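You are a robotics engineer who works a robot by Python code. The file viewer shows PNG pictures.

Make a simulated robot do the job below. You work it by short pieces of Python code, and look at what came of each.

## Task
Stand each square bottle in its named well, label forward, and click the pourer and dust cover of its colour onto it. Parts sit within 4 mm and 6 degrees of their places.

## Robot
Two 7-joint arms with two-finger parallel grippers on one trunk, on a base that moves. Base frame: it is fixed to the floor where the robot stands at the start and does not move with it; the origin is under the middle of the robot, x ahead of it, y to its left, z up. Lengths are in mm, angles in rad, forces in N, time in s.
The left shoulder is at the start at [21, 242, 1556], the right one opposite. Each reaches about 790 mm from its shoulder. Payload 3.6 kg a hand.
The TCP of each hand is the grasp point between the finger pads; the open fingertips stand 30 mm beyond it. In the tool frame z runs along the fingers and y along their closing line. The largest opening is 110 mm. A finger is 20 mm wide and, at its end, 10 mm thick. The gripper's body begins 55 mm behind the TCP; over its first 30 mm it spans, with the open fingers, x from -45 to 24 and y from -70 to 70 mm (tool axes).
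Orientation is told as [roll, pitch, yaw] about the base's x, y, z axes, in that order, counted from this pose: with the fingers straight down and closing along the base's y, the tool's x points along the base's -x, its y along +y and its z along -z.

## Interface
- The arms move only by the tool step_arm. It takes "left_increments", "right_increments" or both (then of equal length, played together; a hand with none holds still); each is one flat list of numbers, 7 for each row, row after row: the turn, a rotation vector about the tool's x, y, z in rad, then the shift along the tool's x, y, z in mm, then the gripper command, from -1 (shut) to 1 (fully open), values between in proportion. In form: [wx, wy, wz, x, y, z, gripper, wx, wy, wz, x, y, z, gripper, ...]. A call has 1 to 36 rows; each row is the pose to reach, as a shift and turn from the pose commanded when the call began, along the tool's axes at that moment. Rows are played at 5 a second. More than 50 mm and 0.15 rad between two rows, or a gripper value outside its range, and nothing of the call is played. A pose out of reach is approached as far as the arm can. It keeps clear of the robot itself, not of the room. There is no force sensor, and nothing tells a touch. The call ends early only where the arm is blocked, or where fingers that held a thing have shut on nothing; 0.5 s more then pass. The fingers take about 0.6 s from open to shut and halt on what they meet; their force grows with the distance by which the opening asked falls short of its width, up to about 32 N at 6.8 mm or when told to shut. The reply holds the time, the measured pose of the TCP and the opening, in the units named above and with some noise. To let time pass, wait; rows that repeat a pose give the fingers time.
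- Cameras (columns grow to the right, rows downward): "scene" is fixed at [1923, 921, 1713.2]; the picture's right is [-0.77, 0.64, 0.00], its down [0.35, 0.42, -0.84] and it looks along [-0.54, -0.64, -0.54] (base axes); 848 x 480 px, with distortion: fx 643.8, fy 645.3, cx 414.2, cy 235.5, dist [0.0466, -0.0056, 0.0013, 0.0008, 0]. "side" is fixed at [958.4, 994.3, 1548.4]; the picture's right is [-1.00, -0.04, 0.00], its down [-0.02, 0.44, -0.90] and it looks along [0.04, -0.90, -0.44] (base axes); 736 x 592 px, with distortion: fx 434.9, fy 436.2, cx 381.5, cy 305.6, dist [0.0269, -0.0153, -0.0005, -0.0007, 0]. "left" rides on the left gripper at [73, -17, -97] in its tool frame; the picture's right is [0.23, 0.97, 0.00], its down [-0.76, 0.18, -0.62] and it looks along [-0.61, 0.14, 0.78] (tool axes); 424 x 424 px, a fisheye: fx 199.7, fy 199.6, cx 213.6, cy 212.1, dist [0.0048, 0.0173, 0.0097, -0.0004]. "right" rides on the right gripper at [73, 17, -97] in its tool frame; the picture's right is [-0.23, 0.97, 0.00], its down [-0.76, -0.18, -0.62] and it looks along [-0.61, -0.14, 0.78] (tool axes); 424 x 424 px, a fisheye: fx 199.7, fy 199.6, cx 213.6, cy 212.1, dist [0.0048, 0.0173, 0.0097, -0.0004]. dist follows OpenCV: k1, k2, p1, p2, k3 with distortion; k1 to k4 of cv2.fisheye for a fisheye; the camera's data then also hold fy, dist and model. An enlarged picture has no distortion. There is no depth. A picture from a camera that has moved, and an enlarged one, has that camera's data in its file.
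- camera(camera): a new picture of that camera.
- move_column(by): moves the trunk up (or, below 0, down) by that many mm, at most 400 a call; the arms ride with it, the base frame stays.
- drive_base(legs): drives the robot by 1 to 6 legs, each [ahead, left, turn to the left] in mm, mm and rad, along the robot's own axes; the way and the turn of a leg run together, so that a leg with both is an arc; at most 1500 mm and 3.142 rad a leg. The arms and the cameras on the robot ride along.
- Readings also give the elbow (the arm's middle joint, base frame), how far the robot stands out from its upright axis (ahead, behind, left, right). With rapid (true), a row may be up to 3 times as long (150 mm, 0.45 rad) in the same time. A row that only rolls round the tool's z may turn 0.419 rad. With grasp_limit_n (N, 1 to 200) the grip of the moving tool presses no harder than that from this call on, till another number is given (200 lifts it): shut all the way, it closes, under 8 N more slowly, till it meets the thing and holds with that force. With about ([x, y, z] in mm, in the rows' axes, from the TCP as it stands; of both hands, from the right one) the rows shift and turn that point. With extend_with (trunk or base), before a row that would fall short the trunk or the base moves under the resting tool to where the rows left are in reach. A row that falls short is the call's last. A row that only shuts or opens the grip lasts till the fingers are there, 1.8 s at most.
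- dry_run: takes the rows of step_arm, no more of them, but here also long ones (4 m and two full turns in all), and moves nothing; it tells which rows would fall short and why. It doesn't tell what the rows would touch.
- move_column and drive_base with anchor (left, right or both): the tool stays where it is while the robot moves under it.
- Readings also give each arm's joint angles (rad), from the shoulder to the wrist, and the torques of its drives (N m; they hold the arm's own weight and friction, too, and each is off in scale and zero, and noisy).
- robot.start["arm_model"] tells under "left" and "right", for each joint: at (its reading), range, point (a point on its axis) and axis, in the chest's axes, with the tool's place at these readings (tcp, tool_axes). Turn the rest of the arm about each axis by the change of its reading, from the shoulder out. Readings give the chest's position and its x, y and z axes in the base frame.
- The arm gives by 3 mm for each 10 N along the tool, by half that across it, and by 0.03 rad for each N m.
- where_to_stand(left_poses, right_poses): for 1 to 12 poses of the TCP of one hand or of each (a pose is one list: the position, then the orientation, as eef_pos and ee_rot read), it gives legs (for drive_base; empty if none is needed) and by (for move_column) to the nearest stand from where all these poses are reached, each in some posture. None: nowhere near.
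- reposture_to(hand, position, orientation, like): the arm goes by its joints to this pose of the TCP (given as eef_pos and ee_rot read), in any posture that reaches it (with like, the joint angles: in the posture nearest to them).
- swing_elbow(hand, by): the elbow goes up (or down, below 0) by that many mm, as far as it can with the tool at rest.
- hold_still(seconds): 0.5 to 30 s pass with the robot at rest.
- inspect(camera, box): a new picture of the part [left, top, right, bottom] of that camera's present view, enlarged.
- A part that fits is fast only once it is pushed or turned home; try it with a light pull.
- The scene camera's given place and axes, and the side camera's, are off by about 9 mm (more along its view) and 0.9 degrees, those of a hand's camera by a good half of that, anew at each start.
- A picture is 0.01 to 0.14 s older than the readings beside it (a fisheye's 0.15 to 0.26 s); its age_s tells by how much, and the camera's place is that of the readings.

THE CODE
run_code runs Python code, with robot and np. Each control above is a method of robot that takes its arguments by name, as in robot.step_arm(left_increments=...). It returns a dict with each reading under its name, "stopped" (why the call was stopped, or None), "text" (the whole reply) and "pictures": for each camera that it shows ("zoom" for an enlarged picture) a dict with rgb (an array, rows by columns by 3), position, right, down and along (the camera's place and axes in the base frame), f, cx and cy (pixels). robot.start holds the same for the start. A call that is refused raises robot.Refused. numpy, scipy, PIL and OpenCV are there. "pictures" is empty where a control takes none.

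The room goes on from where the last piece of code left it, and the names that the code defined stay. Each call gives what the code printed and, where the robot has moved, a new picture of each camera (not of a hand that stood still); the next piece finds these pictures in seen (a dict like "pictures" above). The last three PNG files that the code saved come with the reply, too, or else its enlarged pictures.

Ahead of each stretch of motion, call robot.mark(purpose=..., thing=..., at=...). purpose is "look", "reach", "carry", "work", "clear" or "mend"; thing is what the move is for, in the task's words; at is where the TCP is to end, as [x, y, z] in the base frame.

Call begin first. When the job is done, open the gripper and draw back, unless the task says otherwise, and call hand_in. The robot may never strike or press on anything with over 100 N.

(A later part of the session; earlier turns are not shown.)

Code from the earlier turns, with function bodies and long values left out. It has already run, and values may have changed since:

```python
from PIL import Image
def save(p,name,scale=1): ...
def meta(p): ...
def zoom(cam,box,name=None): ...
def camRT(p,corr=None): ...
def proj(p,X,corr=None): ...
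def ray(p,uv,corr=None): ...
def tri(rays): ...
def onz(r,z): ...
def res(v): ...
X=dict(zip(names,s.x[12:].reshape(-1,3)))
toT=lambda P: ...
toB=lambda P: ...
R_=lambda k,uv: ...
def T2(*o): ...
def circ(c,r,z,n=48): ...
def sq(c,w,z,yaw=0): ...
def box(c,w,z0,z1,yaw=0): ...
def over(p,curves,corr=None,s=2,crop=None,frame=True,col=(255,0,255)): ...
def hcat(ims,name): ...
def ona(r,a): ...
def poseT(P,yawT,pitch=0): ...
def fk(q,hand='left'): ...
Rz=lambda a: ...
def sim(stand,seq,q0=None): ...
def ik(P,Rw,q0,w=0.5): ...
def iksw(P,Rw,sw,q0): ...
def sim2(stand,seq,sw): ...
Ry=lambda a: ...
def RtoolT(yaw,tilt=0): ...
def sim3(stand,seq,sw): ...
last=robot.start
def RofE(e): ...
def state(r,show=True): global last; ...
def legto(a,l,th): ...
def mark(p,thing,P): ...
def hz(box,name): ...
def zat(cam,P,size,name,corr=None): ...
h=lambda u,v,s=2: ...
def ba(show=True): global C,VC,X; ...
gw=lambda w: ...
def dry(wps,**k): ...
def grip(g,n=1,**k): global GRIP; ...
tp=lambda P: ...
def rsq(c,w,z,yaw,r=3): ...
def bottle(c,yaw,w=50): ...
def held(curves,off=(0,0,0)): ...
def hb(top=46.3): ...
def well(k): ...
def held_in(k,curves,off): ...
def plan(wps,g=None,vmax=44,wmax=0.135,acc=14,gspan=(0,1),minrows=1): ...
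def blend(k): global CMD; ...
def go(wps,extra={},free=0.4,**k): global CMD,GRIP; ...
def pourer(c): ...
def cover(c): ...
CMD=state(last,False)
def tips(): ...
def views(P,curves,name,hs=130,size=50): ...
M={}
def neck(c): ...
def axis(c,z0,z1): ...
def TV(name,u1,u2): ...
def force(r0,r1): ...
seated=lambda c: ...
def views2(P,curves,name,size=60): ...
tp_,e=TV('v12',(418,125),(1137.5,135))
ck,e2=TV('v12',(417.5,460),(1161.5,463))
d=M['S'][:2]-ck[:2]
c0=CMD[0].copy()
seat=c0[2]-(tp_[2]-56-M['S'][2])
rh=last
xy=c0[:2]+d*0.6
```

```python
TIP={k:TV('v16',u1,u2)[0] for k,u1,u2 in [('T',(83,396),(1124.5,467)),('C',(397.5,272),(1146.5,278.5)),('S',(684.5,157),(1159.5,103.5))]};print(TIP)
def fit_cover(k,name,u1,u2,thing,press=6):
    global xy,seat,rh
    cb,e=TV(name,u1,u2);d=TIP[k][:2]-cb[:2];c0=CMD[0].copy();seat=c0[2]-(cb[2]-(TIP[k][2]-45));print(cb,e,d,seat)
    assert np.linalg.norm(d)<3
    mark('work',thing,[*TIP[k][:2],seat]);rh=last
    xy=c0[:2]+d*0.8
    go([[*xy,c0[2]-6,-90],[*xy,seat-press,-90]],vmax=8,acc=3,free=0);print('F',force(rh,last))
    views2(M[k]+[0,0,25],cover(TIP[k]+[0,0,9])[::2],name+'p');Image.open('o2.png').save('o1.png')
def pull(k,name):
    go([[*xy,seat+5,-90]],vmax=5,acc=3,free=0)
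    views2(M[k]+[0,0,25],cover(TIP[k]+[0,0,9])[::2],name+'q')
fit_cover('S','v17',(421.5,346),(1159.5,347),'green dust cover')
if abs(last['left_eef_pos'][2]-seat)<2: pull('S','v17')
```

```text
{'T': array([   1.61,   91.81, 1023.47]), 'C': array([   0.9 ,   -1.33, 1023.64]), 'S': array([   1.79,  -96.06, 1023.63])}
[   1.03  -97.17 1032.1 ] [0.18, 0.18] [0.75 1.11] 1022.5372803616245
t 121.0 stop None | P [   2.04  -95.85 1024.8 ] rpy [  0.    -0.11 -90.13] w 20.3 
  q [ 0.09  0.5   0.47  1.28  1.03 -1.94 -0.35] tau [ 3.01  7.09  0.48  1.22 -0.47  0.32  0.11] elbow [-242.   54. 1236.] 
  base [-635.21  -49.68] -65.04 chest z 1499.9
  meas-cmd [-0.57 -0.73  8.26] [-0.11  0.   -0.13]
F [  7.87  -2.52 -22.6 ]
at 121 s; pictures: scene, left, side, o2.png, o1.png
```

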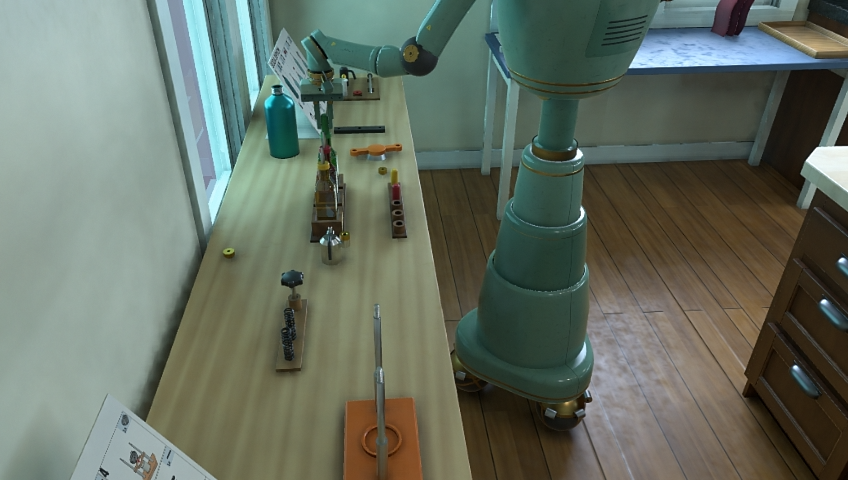

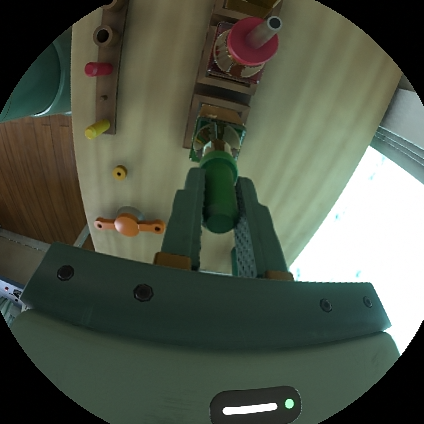

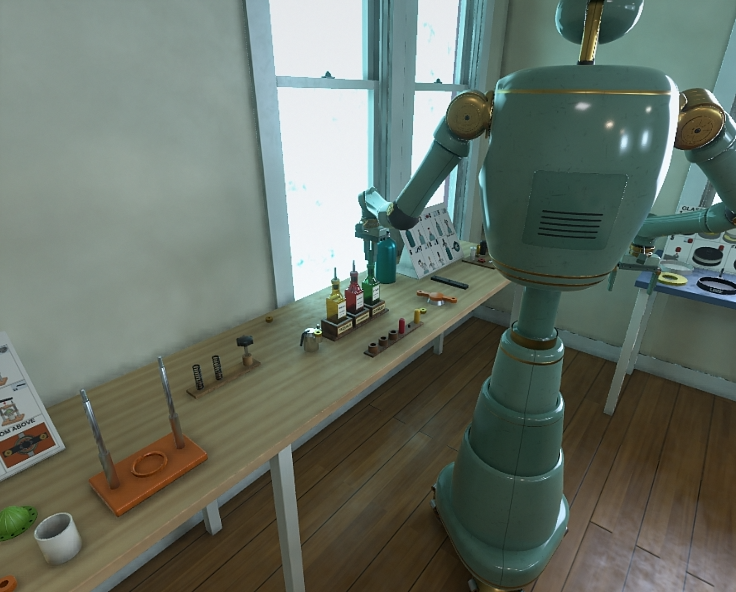

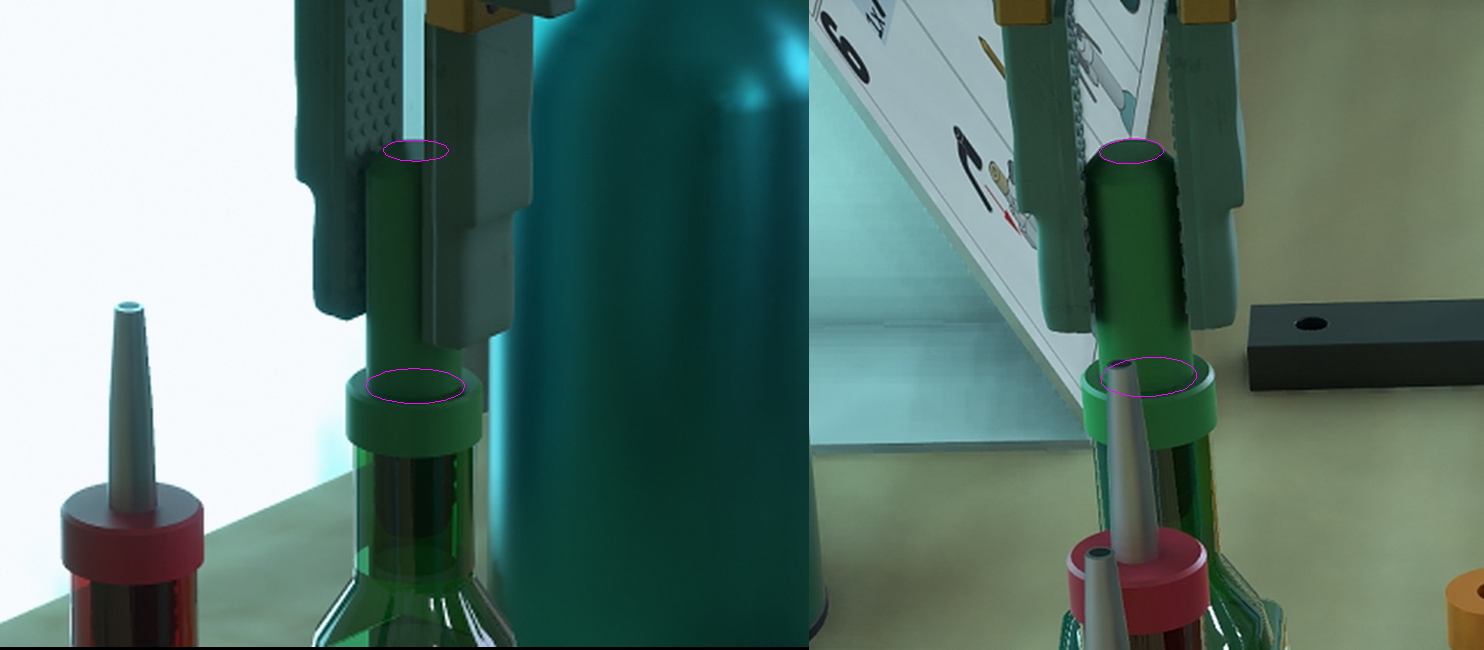

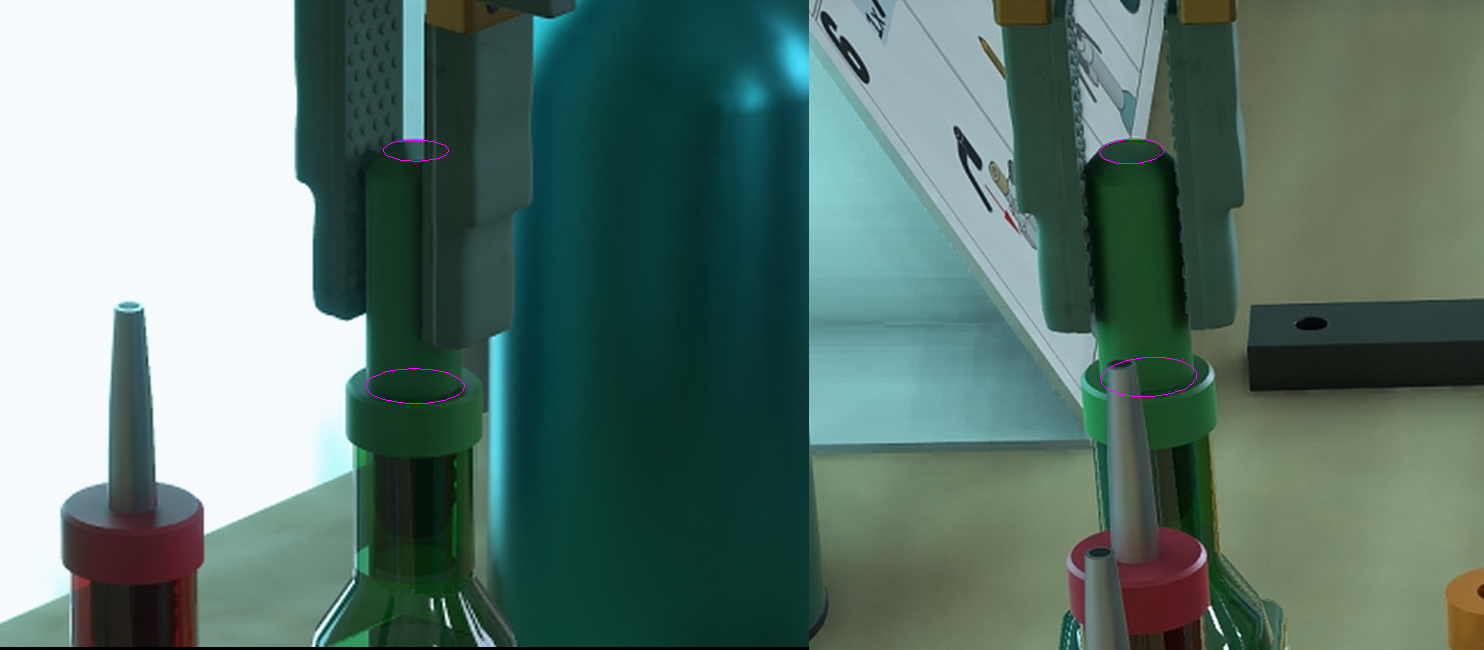

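```python
seat+=1
pull('S','v17')
```

```text
t 122.2 stop None | P [   2.01  -95.99 1026.4 ] rpy [  0.    -0.11 -90.13] w 20.3 
  q [ 0.07  0.49  0.47  1.31  1.04 -1.96 -0.33] tau [ 8.36 12.28  2.34  6.15 -0.09 -0.08  0.18] elbow [-244.   56. 1234.] 
  base [-635.07  -49.7 ] -65.04 chest z 1499.4
  meas-cmd [-0.59 -0.87 -2.14] [-0.11  0.   -0.13]
at 122 s; pictures: scene, left, side, o2.png
```

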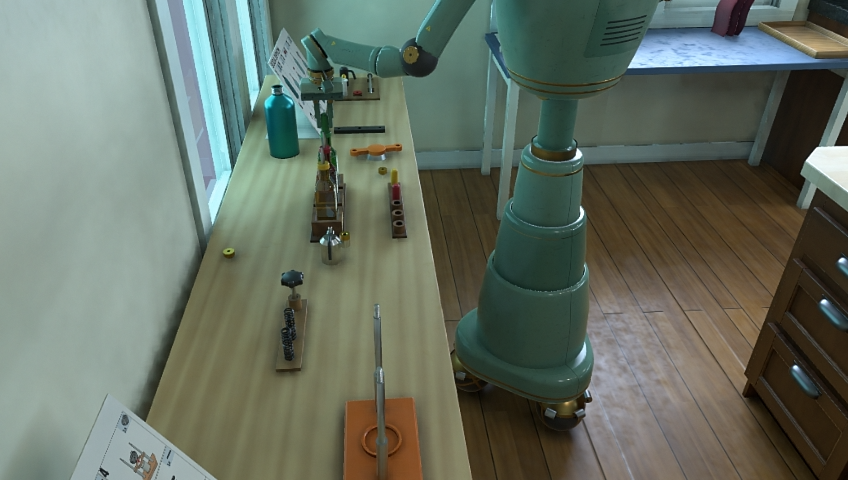

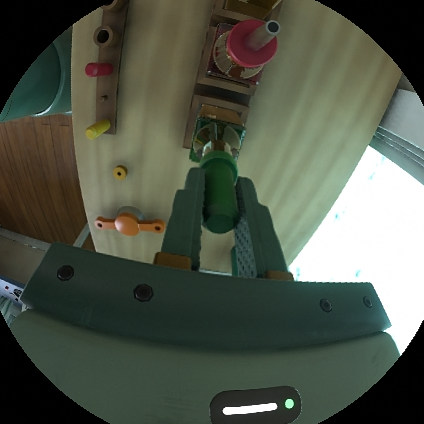

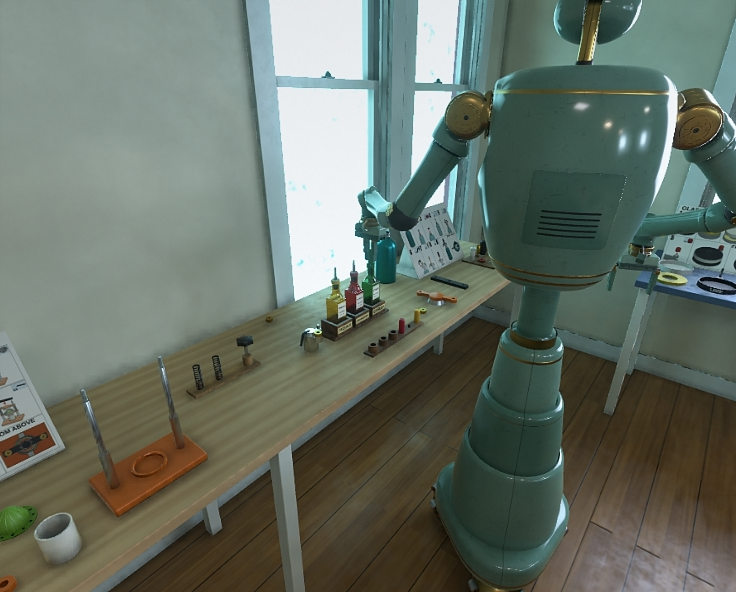

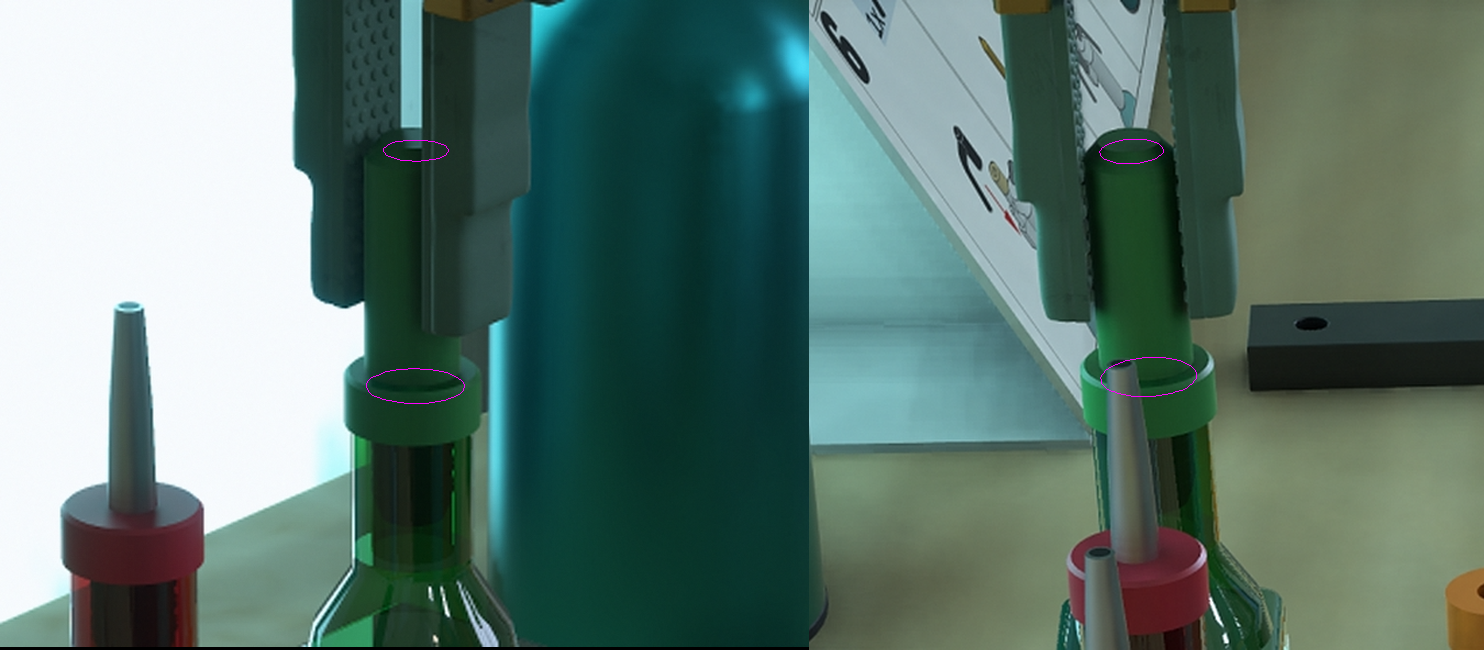

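```python
go([[xy[0]-0.3,xy[1]-1,seat-1,-90]],vmax=5,acc=4,free=0)
mark('clear','green dust cover',[2,-96,1078])
grip(gw(48))
mark('reach','red dust cover',[-188.1,-37.1,832])
go([[2.3,-96.1,1057,-90],[-25,-90,1081,-90],[-110,-62,1030,-90],[-176,-41,925,-90],[-187.2,-37.1,875,-90],[-187.2,-37.1,832,-90]],vmax=38,acc=10,free=0)
views2([-188,-37.1,820],cover(toT(X['cr']))+tips(),'v18',50)
```

```text
t 123.0 stop None | P [   2.2   -96.59 1024.3 ] rpy [  0.11  -0.06 -90.13] w 20.3 
  q [ 0.08  0.49  0.47  1.29  1.03 -1.95 -0.34] tau [6.4  9.88 1.91 5.63 0.01 0.2  0.12] elbow [-240.   58. 1236.] 
  base [-635.07  -49.7 ] -65.04 chest z 1499.5
  meas-cmd [-0.11 -0.48  1.76] [-0.06 -0.11 -0.13]
t 123.6 stop None | P [   1.41  -96.17 1022.3 ] rpy [  0.11  -0.06 -90.13] w 48.6 
  q [ 0.08  0.49  0.46  1.29  1.03 -1.94 -0.34] tau [ 7.11 10.5   1.87  5.81  0.01  0.06  0.15] elbow [-243.   54. 1234.] 
  base [-635.07  -49.7 ] -65.04 chest z 1499.4
t 127.1 stop None | P [-187.4   -37.45  833.2 ] rpy [  0.11  -0.06 -90.13] w 48.6 
  q [-0.25  0.19  0.31  1.19  0.63 -1.19 -0.53] tau [ 1.68  4.83  1.14  4.98 -0.02  0.    0.2 ] elbow [-366.  105. 1197.] 
  base [-635.07  -49.7 ] -65.04 chest z 1501.4
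  meas-cmd [-0.2  -0.35  1.2 ] [-0.06 -0.11 -0.13]
at 127 s; pictures: scene, left, side, o2.png
```

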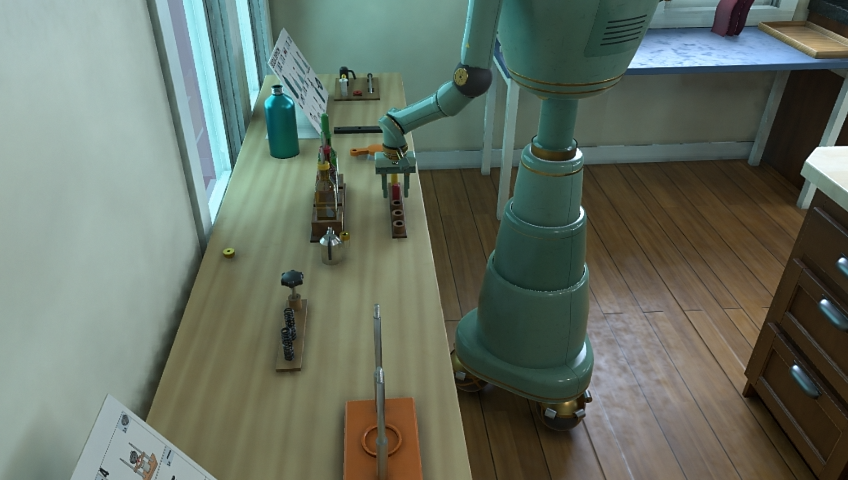

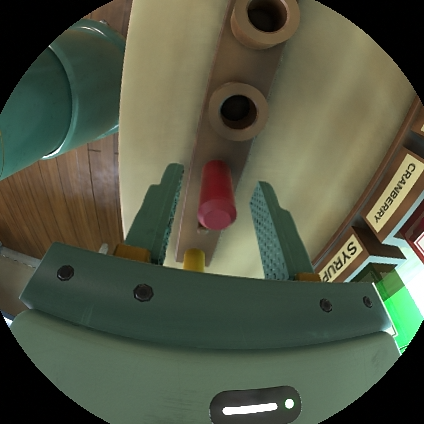

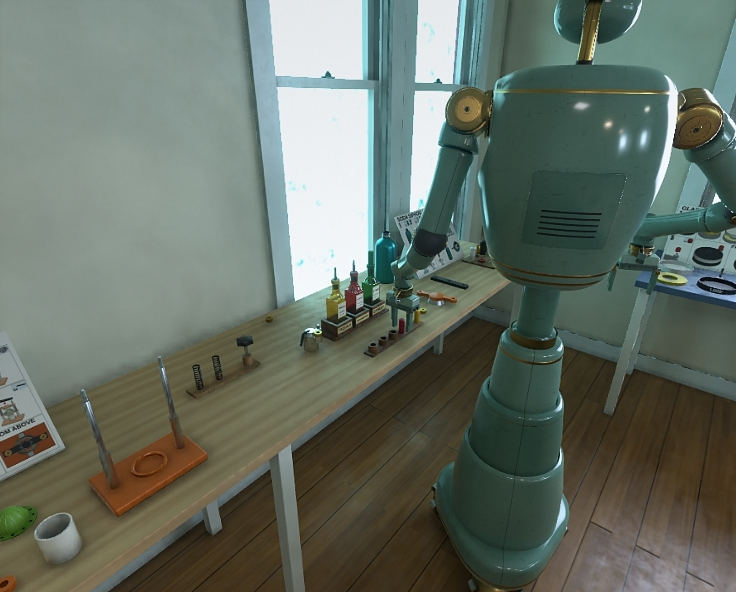

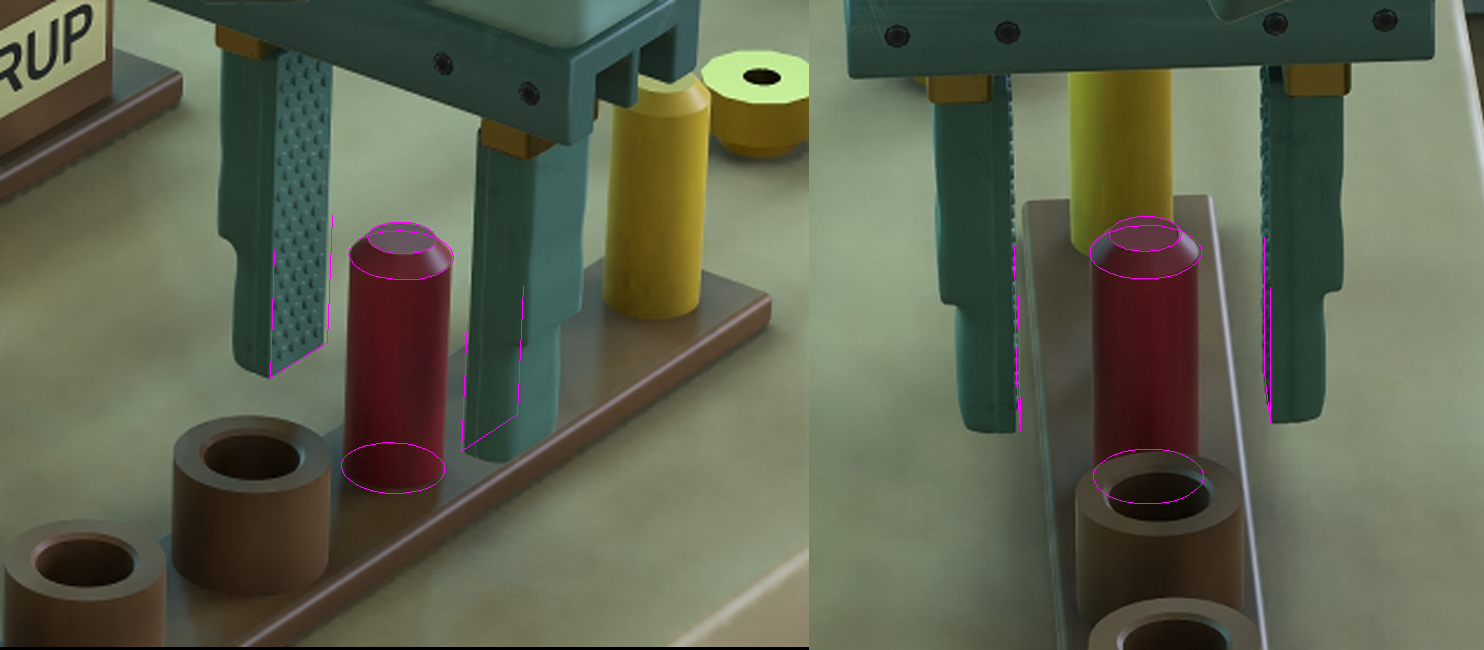

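```python
grip(-1)
if 17<last['left_gripper_width']<22:
    mark('carry','red dust cover',[1,-1.3,1023])
    go([[-187.2,-37.1,888,-90],[-168,-34,985,-90],[-85,-17,1082,-90],[1.2,-1.3,1076,-90]],vmax=36,acc=9,free=0)
    views2(M['C']+[0,0,70],axis(TIP['C'],1000,1130),'v19')
```

```text
t 127.6 stop None | P [-187.23  -37.7   833.6 ] rpy [  0.11  -0.06 -90.13] w 20.3 
  q [-0.25  0.19  0.31  1.19  0.63 -1.19 -0.53] tau [1.76 4.83 1.31 4.93 0.03 0.01 0.19] elbow [-366.  105. 1197.] 
  base [-635.07  -49.7 ] -65.04 chest z 1501.4
t 130.9 stop None | P [   0.62   -1.05 1076.3 ] rpy [  0.    -0.06 -90.13] w 20.2 
  q [-0.16  0.52  0.72  1.54  1.27 -2.18 -0.31] tau [ 4.13 12.48  2.85  5.27 -0.06  0.08  0.12] elbow [-260.  122. 1241.] 
  base [-635.07  -49.7 ] -65.04 chest z 1501.0
  meas-cmd [-0.58  0.25  0.3 ] [-0.06  0.   -0.13]
at 131 s; pictures: scene, left, side, o2.png
```

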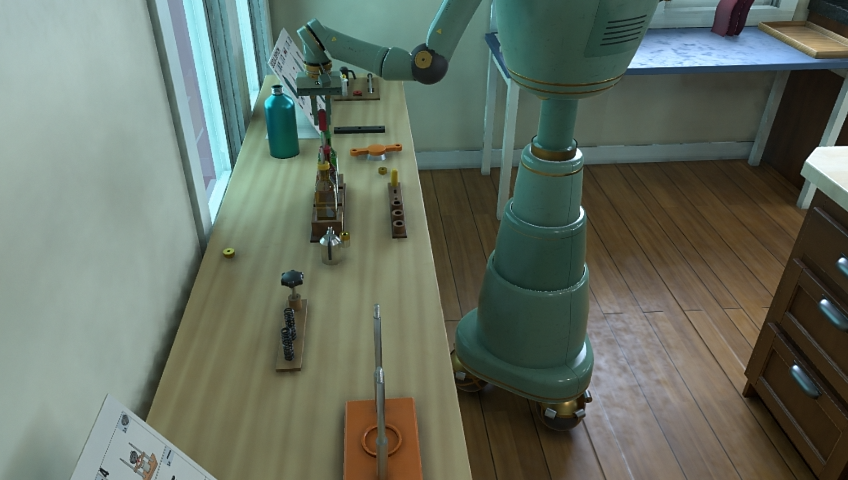

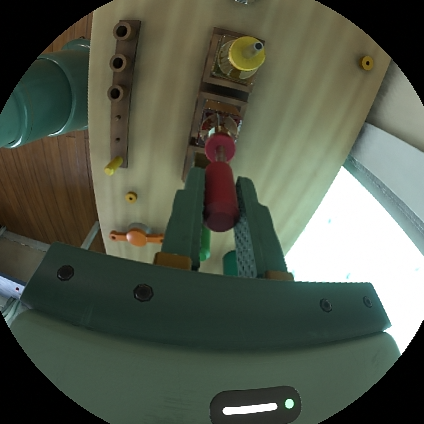

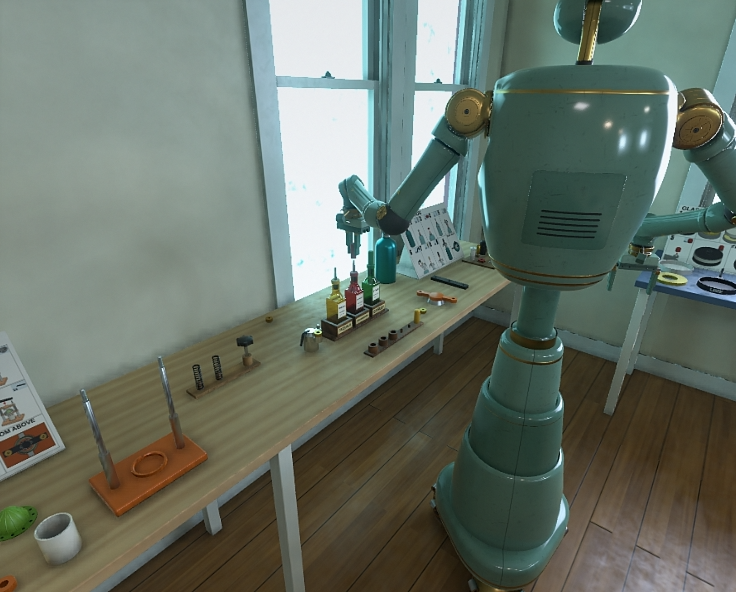

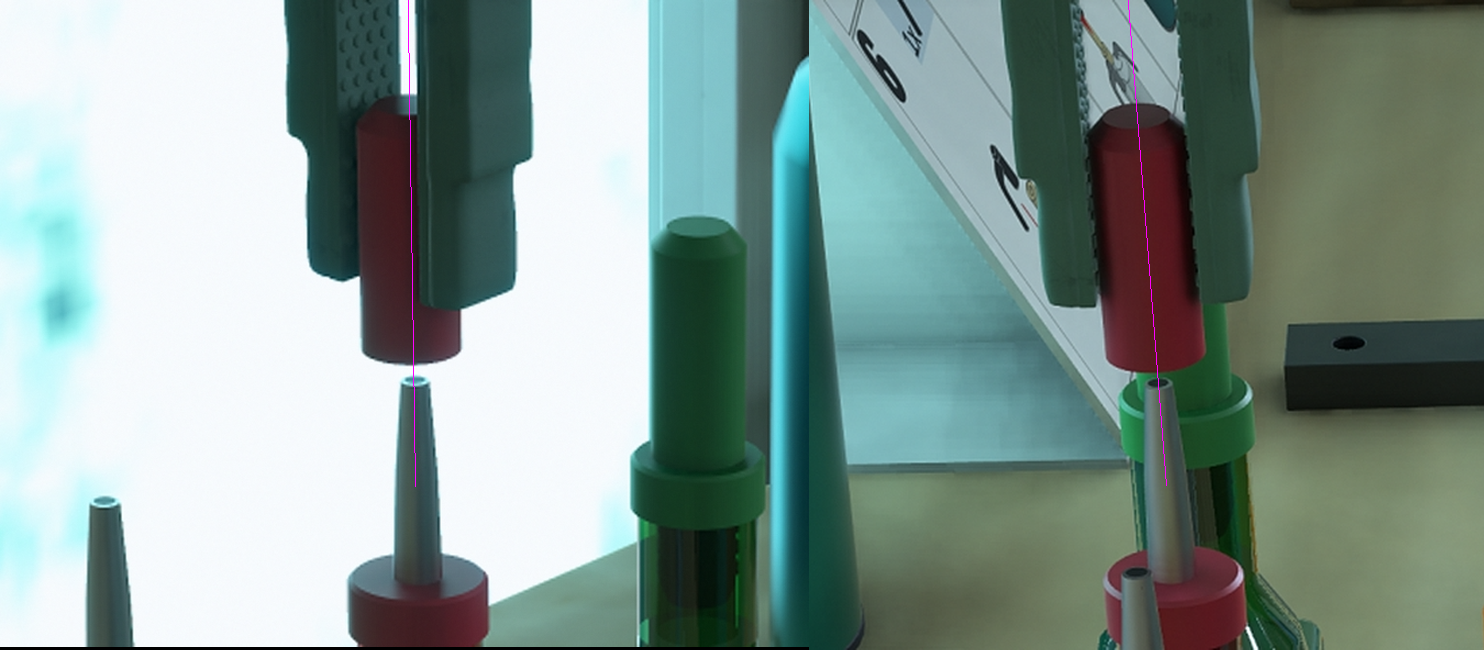

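```python
fit_cover('C','v19',(412,348),(1156.5,353),'red dust cover')
if abs(last['left_eef_pos'][2]-seat)<3:
    seat+=1;pull('C','v19')
```

```text
[   0.77   -0.67 1030.94] [0.1, 0.1] [ 0.12 -0.67] 1023.6976672297892
t 133.1 stop None | P [   1.7    -2.24 1024.8 ] rpy [  0.11   0.06 -90.02] w 20.2 
  q [-0.13  0.5   0.67  1.37  1.1  -1.93 -0.49] tau [2.42 7.68 0.72 2.55 0.19 0.4  0.19] elbow [-262.  110. 1237.] 
  base [-635.21  -49.68] -65.04 chest z 1502.0
  meas-cmd [ 0.4  -0.41  7.1 ] [ 0.06 -0.11 -0.02]
F [ -0.83  -2.03 -11.74]
t 134.1 stop None | P [   0.76   -3.16 1027.7 ] rpy [  0.    -0.06 -90.02] w 20.2 
  q [-0.14  0.5   0.68  1.4   1.12 -1.96 -0.47] tau [ 4.8  13.19  3.33  6.04  0.02  0.01  0.13] elbow [-261.  115. 1235.] 
  base [-635.07  -49.7 ] -65.04 chest z 1500.4
  meas-cmd [-0.54 -1.32 -2.  ] [-0.06  0.   -0.02]
at 134 s; pictures: scene, left, side, o1.png, o2.png
```

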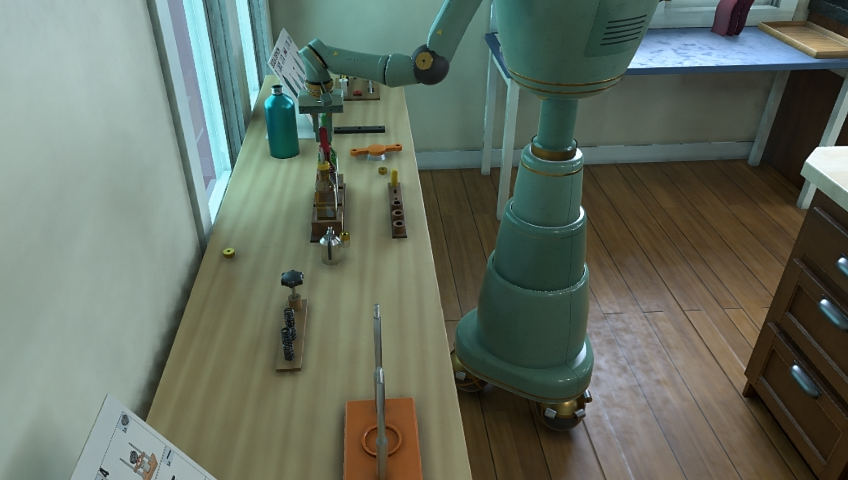

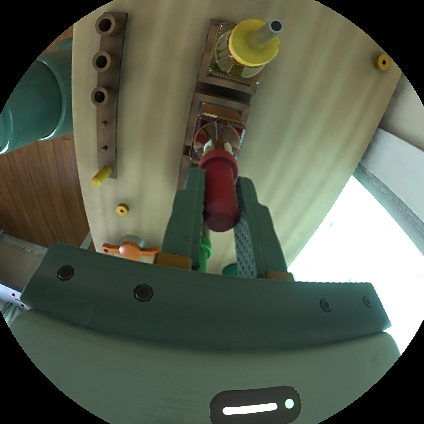

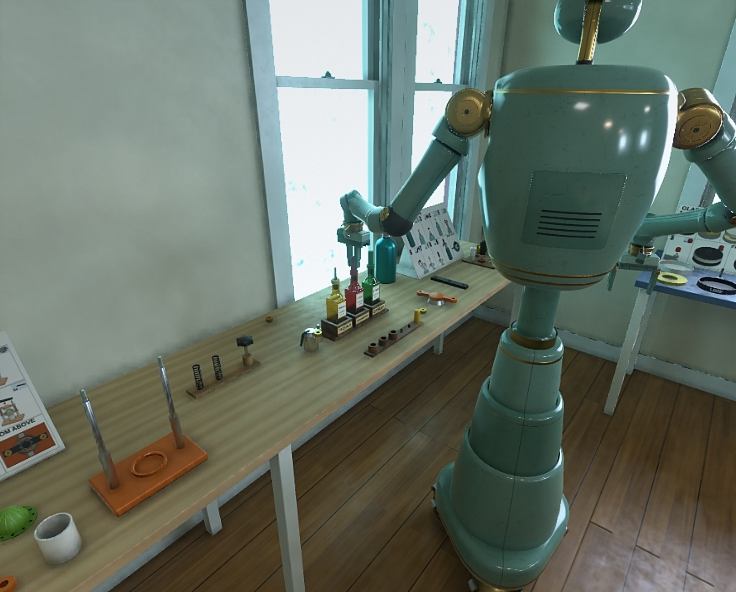

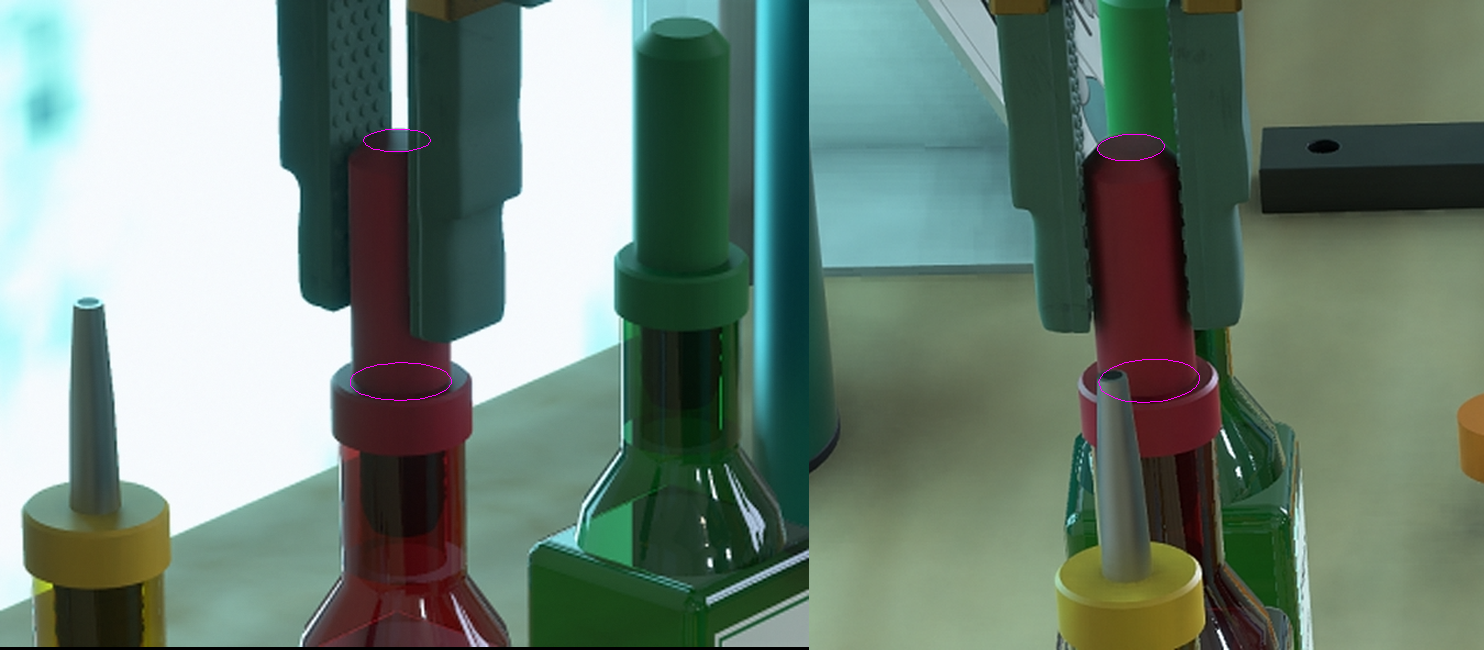

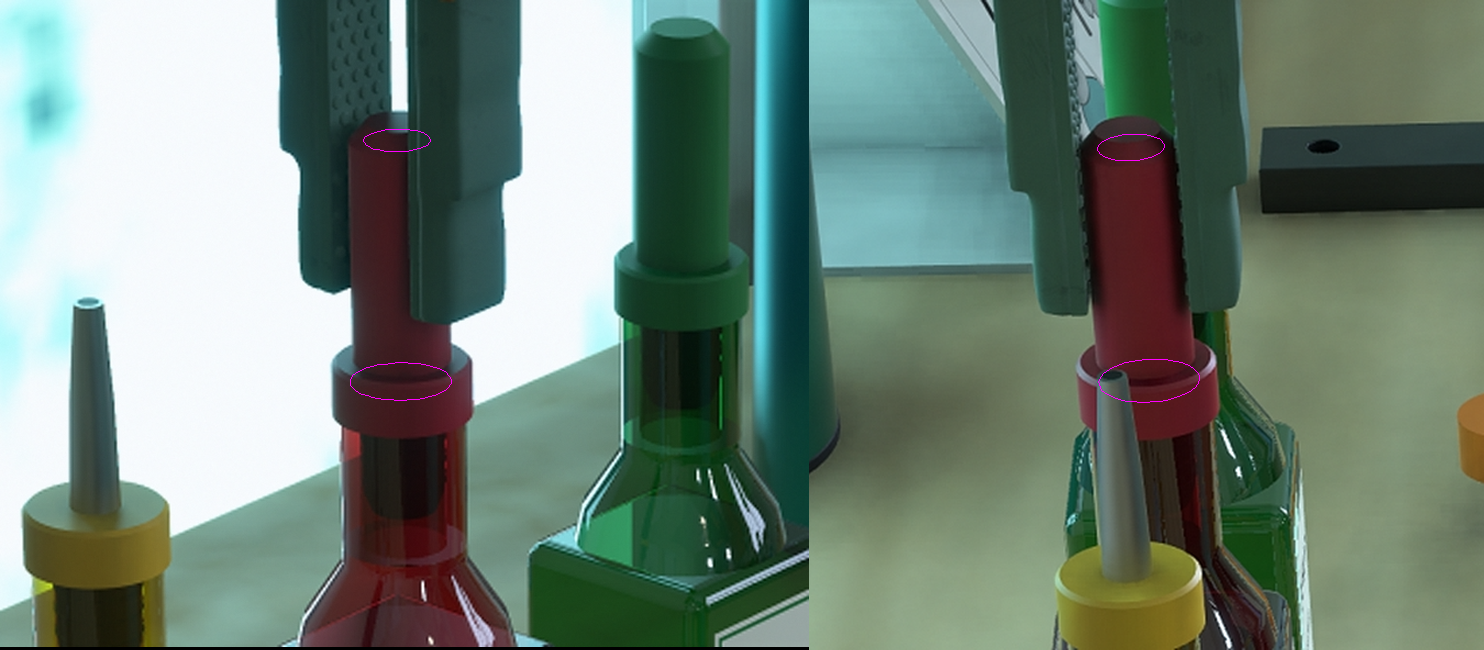

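```python
go([[xy[0]+0.3,xy[1],seat-1.5,-90]],vmax=5,acc=4,free=0)
mark('clear','red dust cover',[1.5,-2,1078])
grip(gw(48))
mark('reach','yellow dust cover',[-188.2,-133.2,832])
go([[1.6,-1.8,1057,-90],[-25,-10,1081,-90],[-112,-68,1030,-90],[-177,-126,925,-90],[-187.4,-133.1,875,-90],[-187.4,-133.1,832,-90]],vmax=38,acc=10,free=0)
views2([-188,-133.2,820],cover(toT(X['cy']))+tips(),'v20',50)
```

```text
t 134.9 stop None | P [   1.32   -1.53 1024.4 ] rpy [  0.    -0.06 -90.02] w 20.2 
  q [-0.13  0.5   0.67  1.38  1.11 -1.94 -0.48] tau [ 4.08 11.73  2.05  4.41 -0.15  0.19  0.18] elbow [-261.  115. 1235.] 
  base [-635.15  -49.76] -65.04 chest z 1500.6
  meas-cmd [-0.28  0.3   1.2 ] [-0.06  0.   -0.02]
t 135.5 stop None | P [   1.43   -1.34 1023.7 ] rpy [ -0.17  -0.06 -90.08] w 48.3 
  q [-0.13  0.5   0.67  1.38  1.1  -1.93 -0.48] tau [ 3.71 11.4   2.74  5.88 -0.04  0.12  0.14] elbow [-262.  112. 1235.] 
  base [-635.07  -49.7 ] -65.04 chest z 1500.5
t 139.0 stop None | P [-187.2  -134.33  831.2 ] rpy [  0.06   0.   -90.13] w 48.3 
  q [-0.03  0.19  0.14  1.03  0.56 -1.21 -0.36] tau [ 5.14  4.83  0.49  4.72 -0.02  0.11  0.13] elbow [-342.   45. 1196.] 
  base [-635.07  -49.7 ] -65.04 chest z 1500.4
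  meas-cmd [ 0.2  -1.23 -0.8 ] [-0.   -0.06 -0.13]
at 139 s; pictures: scene, left, side, o2.png
```

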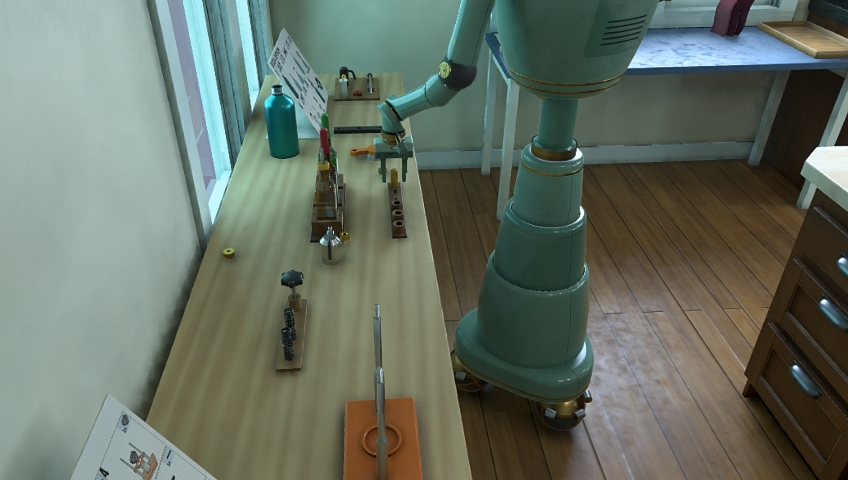

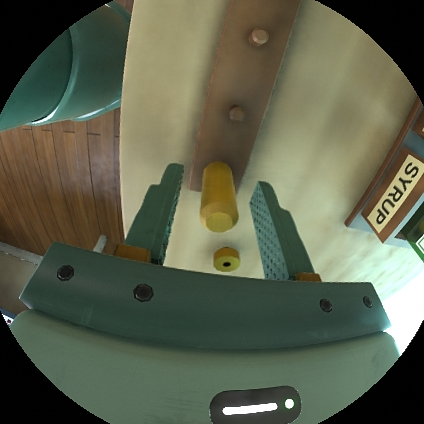

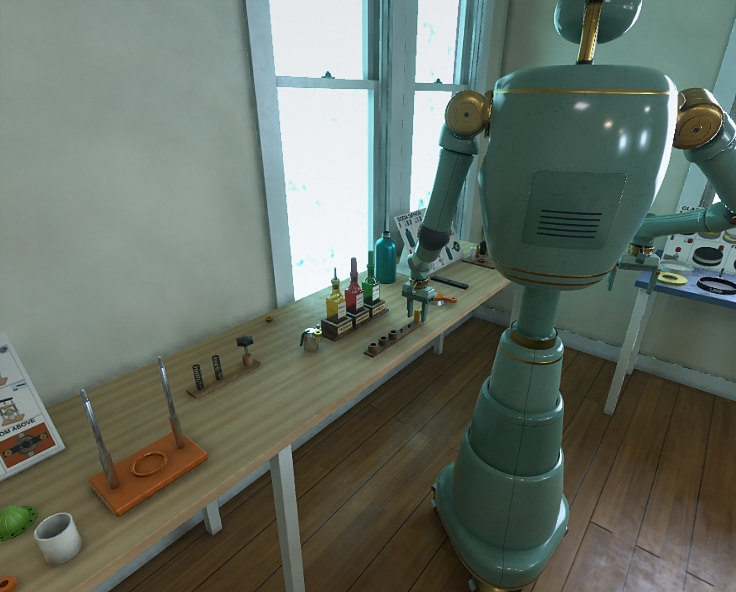

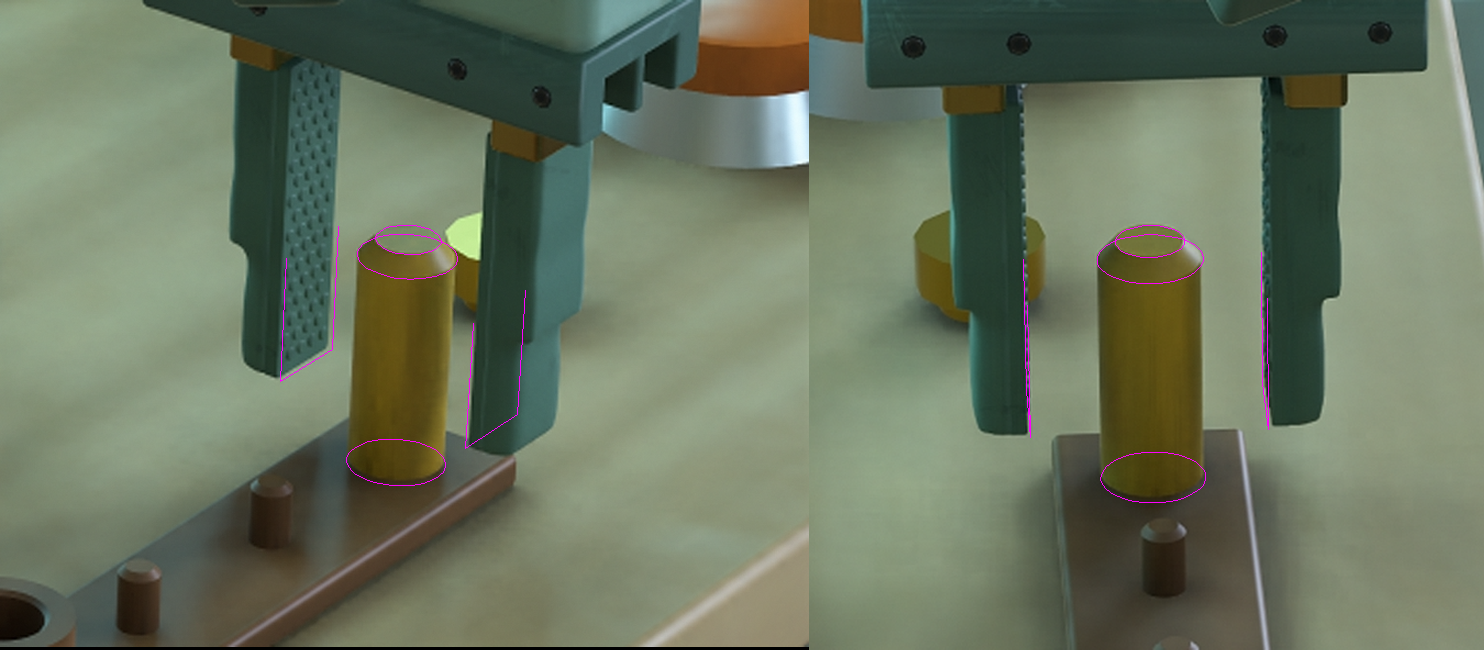

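```python
grip(-1)
if 17<last['left_gripper_width']<22:
    mark('carry','yellow dust cover',[1.6,91.8,1023])
    go([[-187.4,-133.1,872,-90],[-168,-85,975,-90],[-88,40,1084,-90],[2.0,91.8,1077,-90]],vmax=36,acc=9,free=0)
    views2(M['T']+[0,0,70],axis(TIP['T'],1000,1130),'v21')
```

```text
t 139.5 stop None | P [-187.   -134.44  831.7 ] rpy [  0.06   0.   -90.13] w 20.4 
  q [-0.03  0.19  0.14  1.03  0.56 -1.22 -0.36] tau [ 5.3   4.    0.76  4.82  0.02 -0.01  0.2 ] elbow [-342.   45. 1196.] 
  base [-635.07  -49.7 ] -65.04 chest z 1500.4
t 143.4 stop None | P [   3.81   91.37 1077.7 ] rpy [  0.06   0.   -90.13] w 20.4 
  q [-0.35  0.53  0.92  1.52  1.33 -2.1  -0.51] tau [-0.08 11.98  3.89  5.43 -0.03  0.12  0.23] elbow [-274.  171. 1256.] 
  base [-635.07  -49.7 ] -65.04 chest z 1500.3
  meas-cmd [ 1.81 -0.43  0.7 ] [-0.   -0.06 -0.13]
at 143 s; pictures: scene, left, side, o2.png
```

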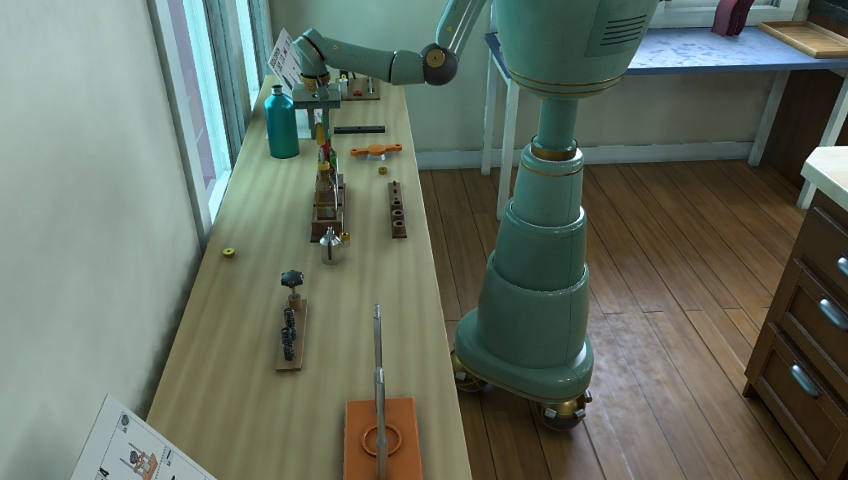

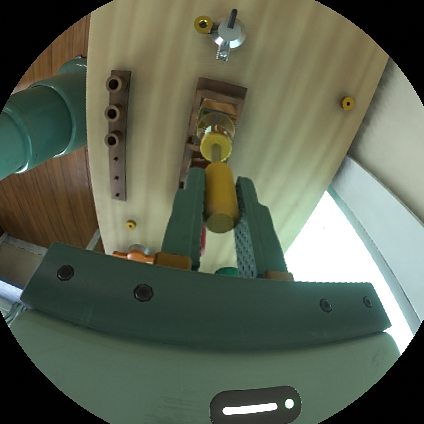

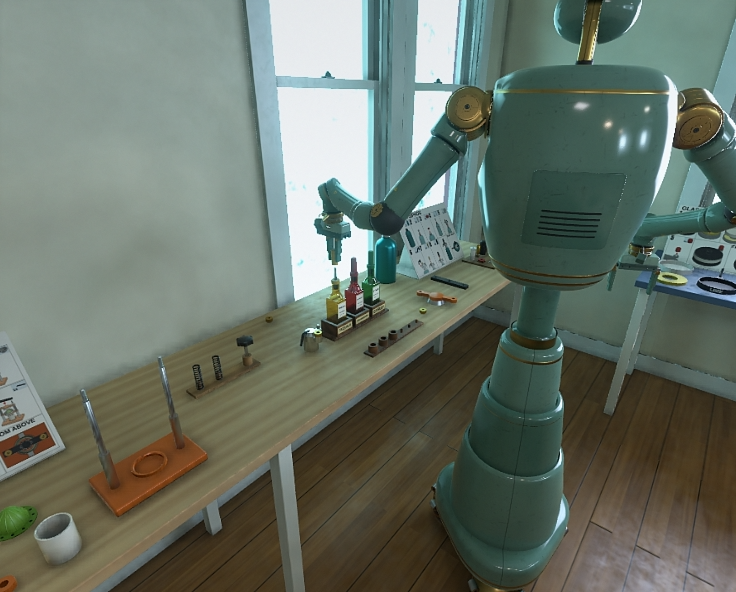

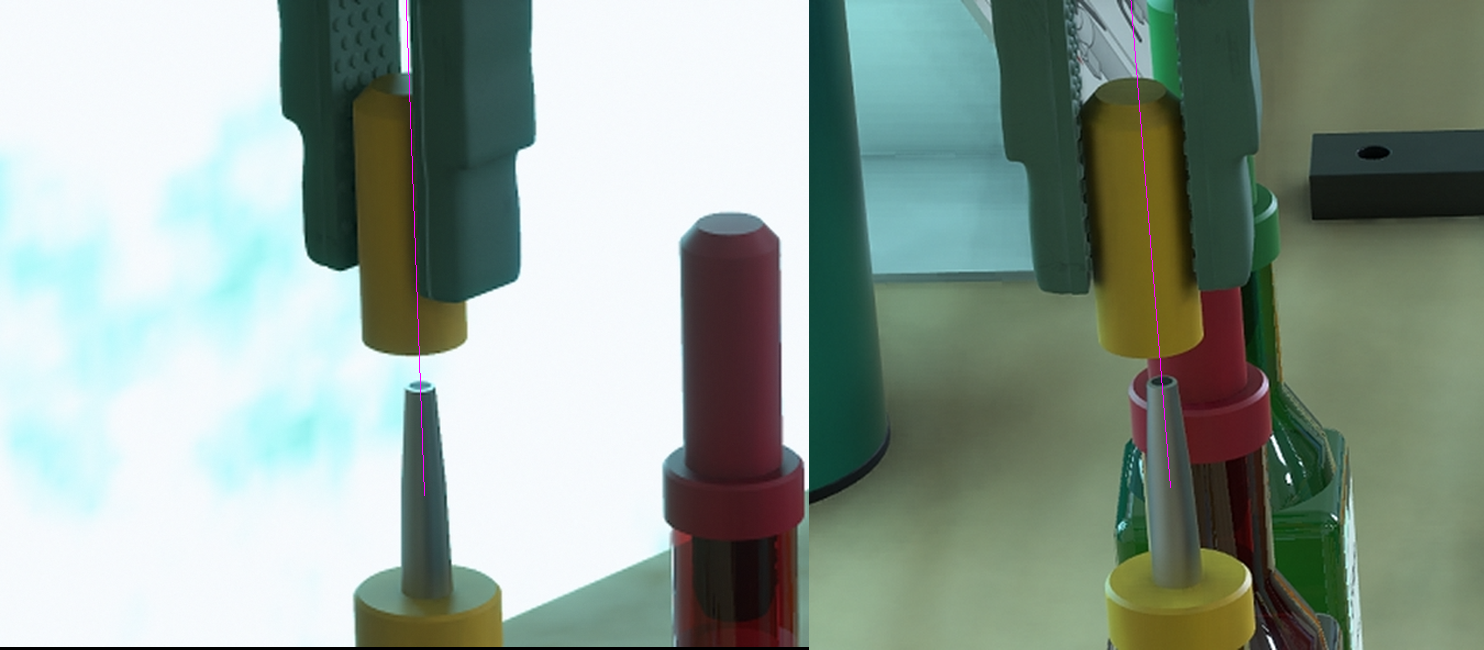

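```python
fit_cover('T','v21',(414.5,337),(1151,337),'yellow dust cover')
if abs(last['left_eef_pos'][2]-seat)<3:
    seat+=1;pull('T','v21')
```

```text
[   3.01   91.51 1033.46] [0.04, 0.04] [-1.4  0.3] 1022.0121050422265
t 145.5 stop None | P [   1.3    89.72 1024.5 ] rpy [  0.17   0.06 -90.02] w 20.4 
  q [-0.31  0.51  0.85  1.36  1.16 -1.86 -0.68] tau [-0.36  5.93  0.42  1.63  0.25  0.26  0.18] elbow [-277.  159. 1251.] 
  base [-635.13  -49.62] -65.04 chest z 1500.9
  meas-cmd [ 0.43 -2.31  8.49] [ 0.06 -0.17 -0.02]
F [  4.76  -3.19 -21.22]
t 146.5 stop None | P [   2.08   90.88 1027.2 ] rpy [ -0.06  -0.06 -90.08] w 20.4 
  q [-0.31  0.5   0.87  1.38  1.17 -1.9  -0.67] tau [ 1.8  13.84  3.63  5.62  0.08 -0.04  0.17] elbow [-281.  161. 1248.] 
  base [-635.07  -49.7 ] -65.04 chest z 1501.0
  meas-cmd [ 1.2  -1.15 -0.81] [-0.06  0.06 -0.08]
at 147 s; pictures: scene, left, side, o1.png, o2.png
```

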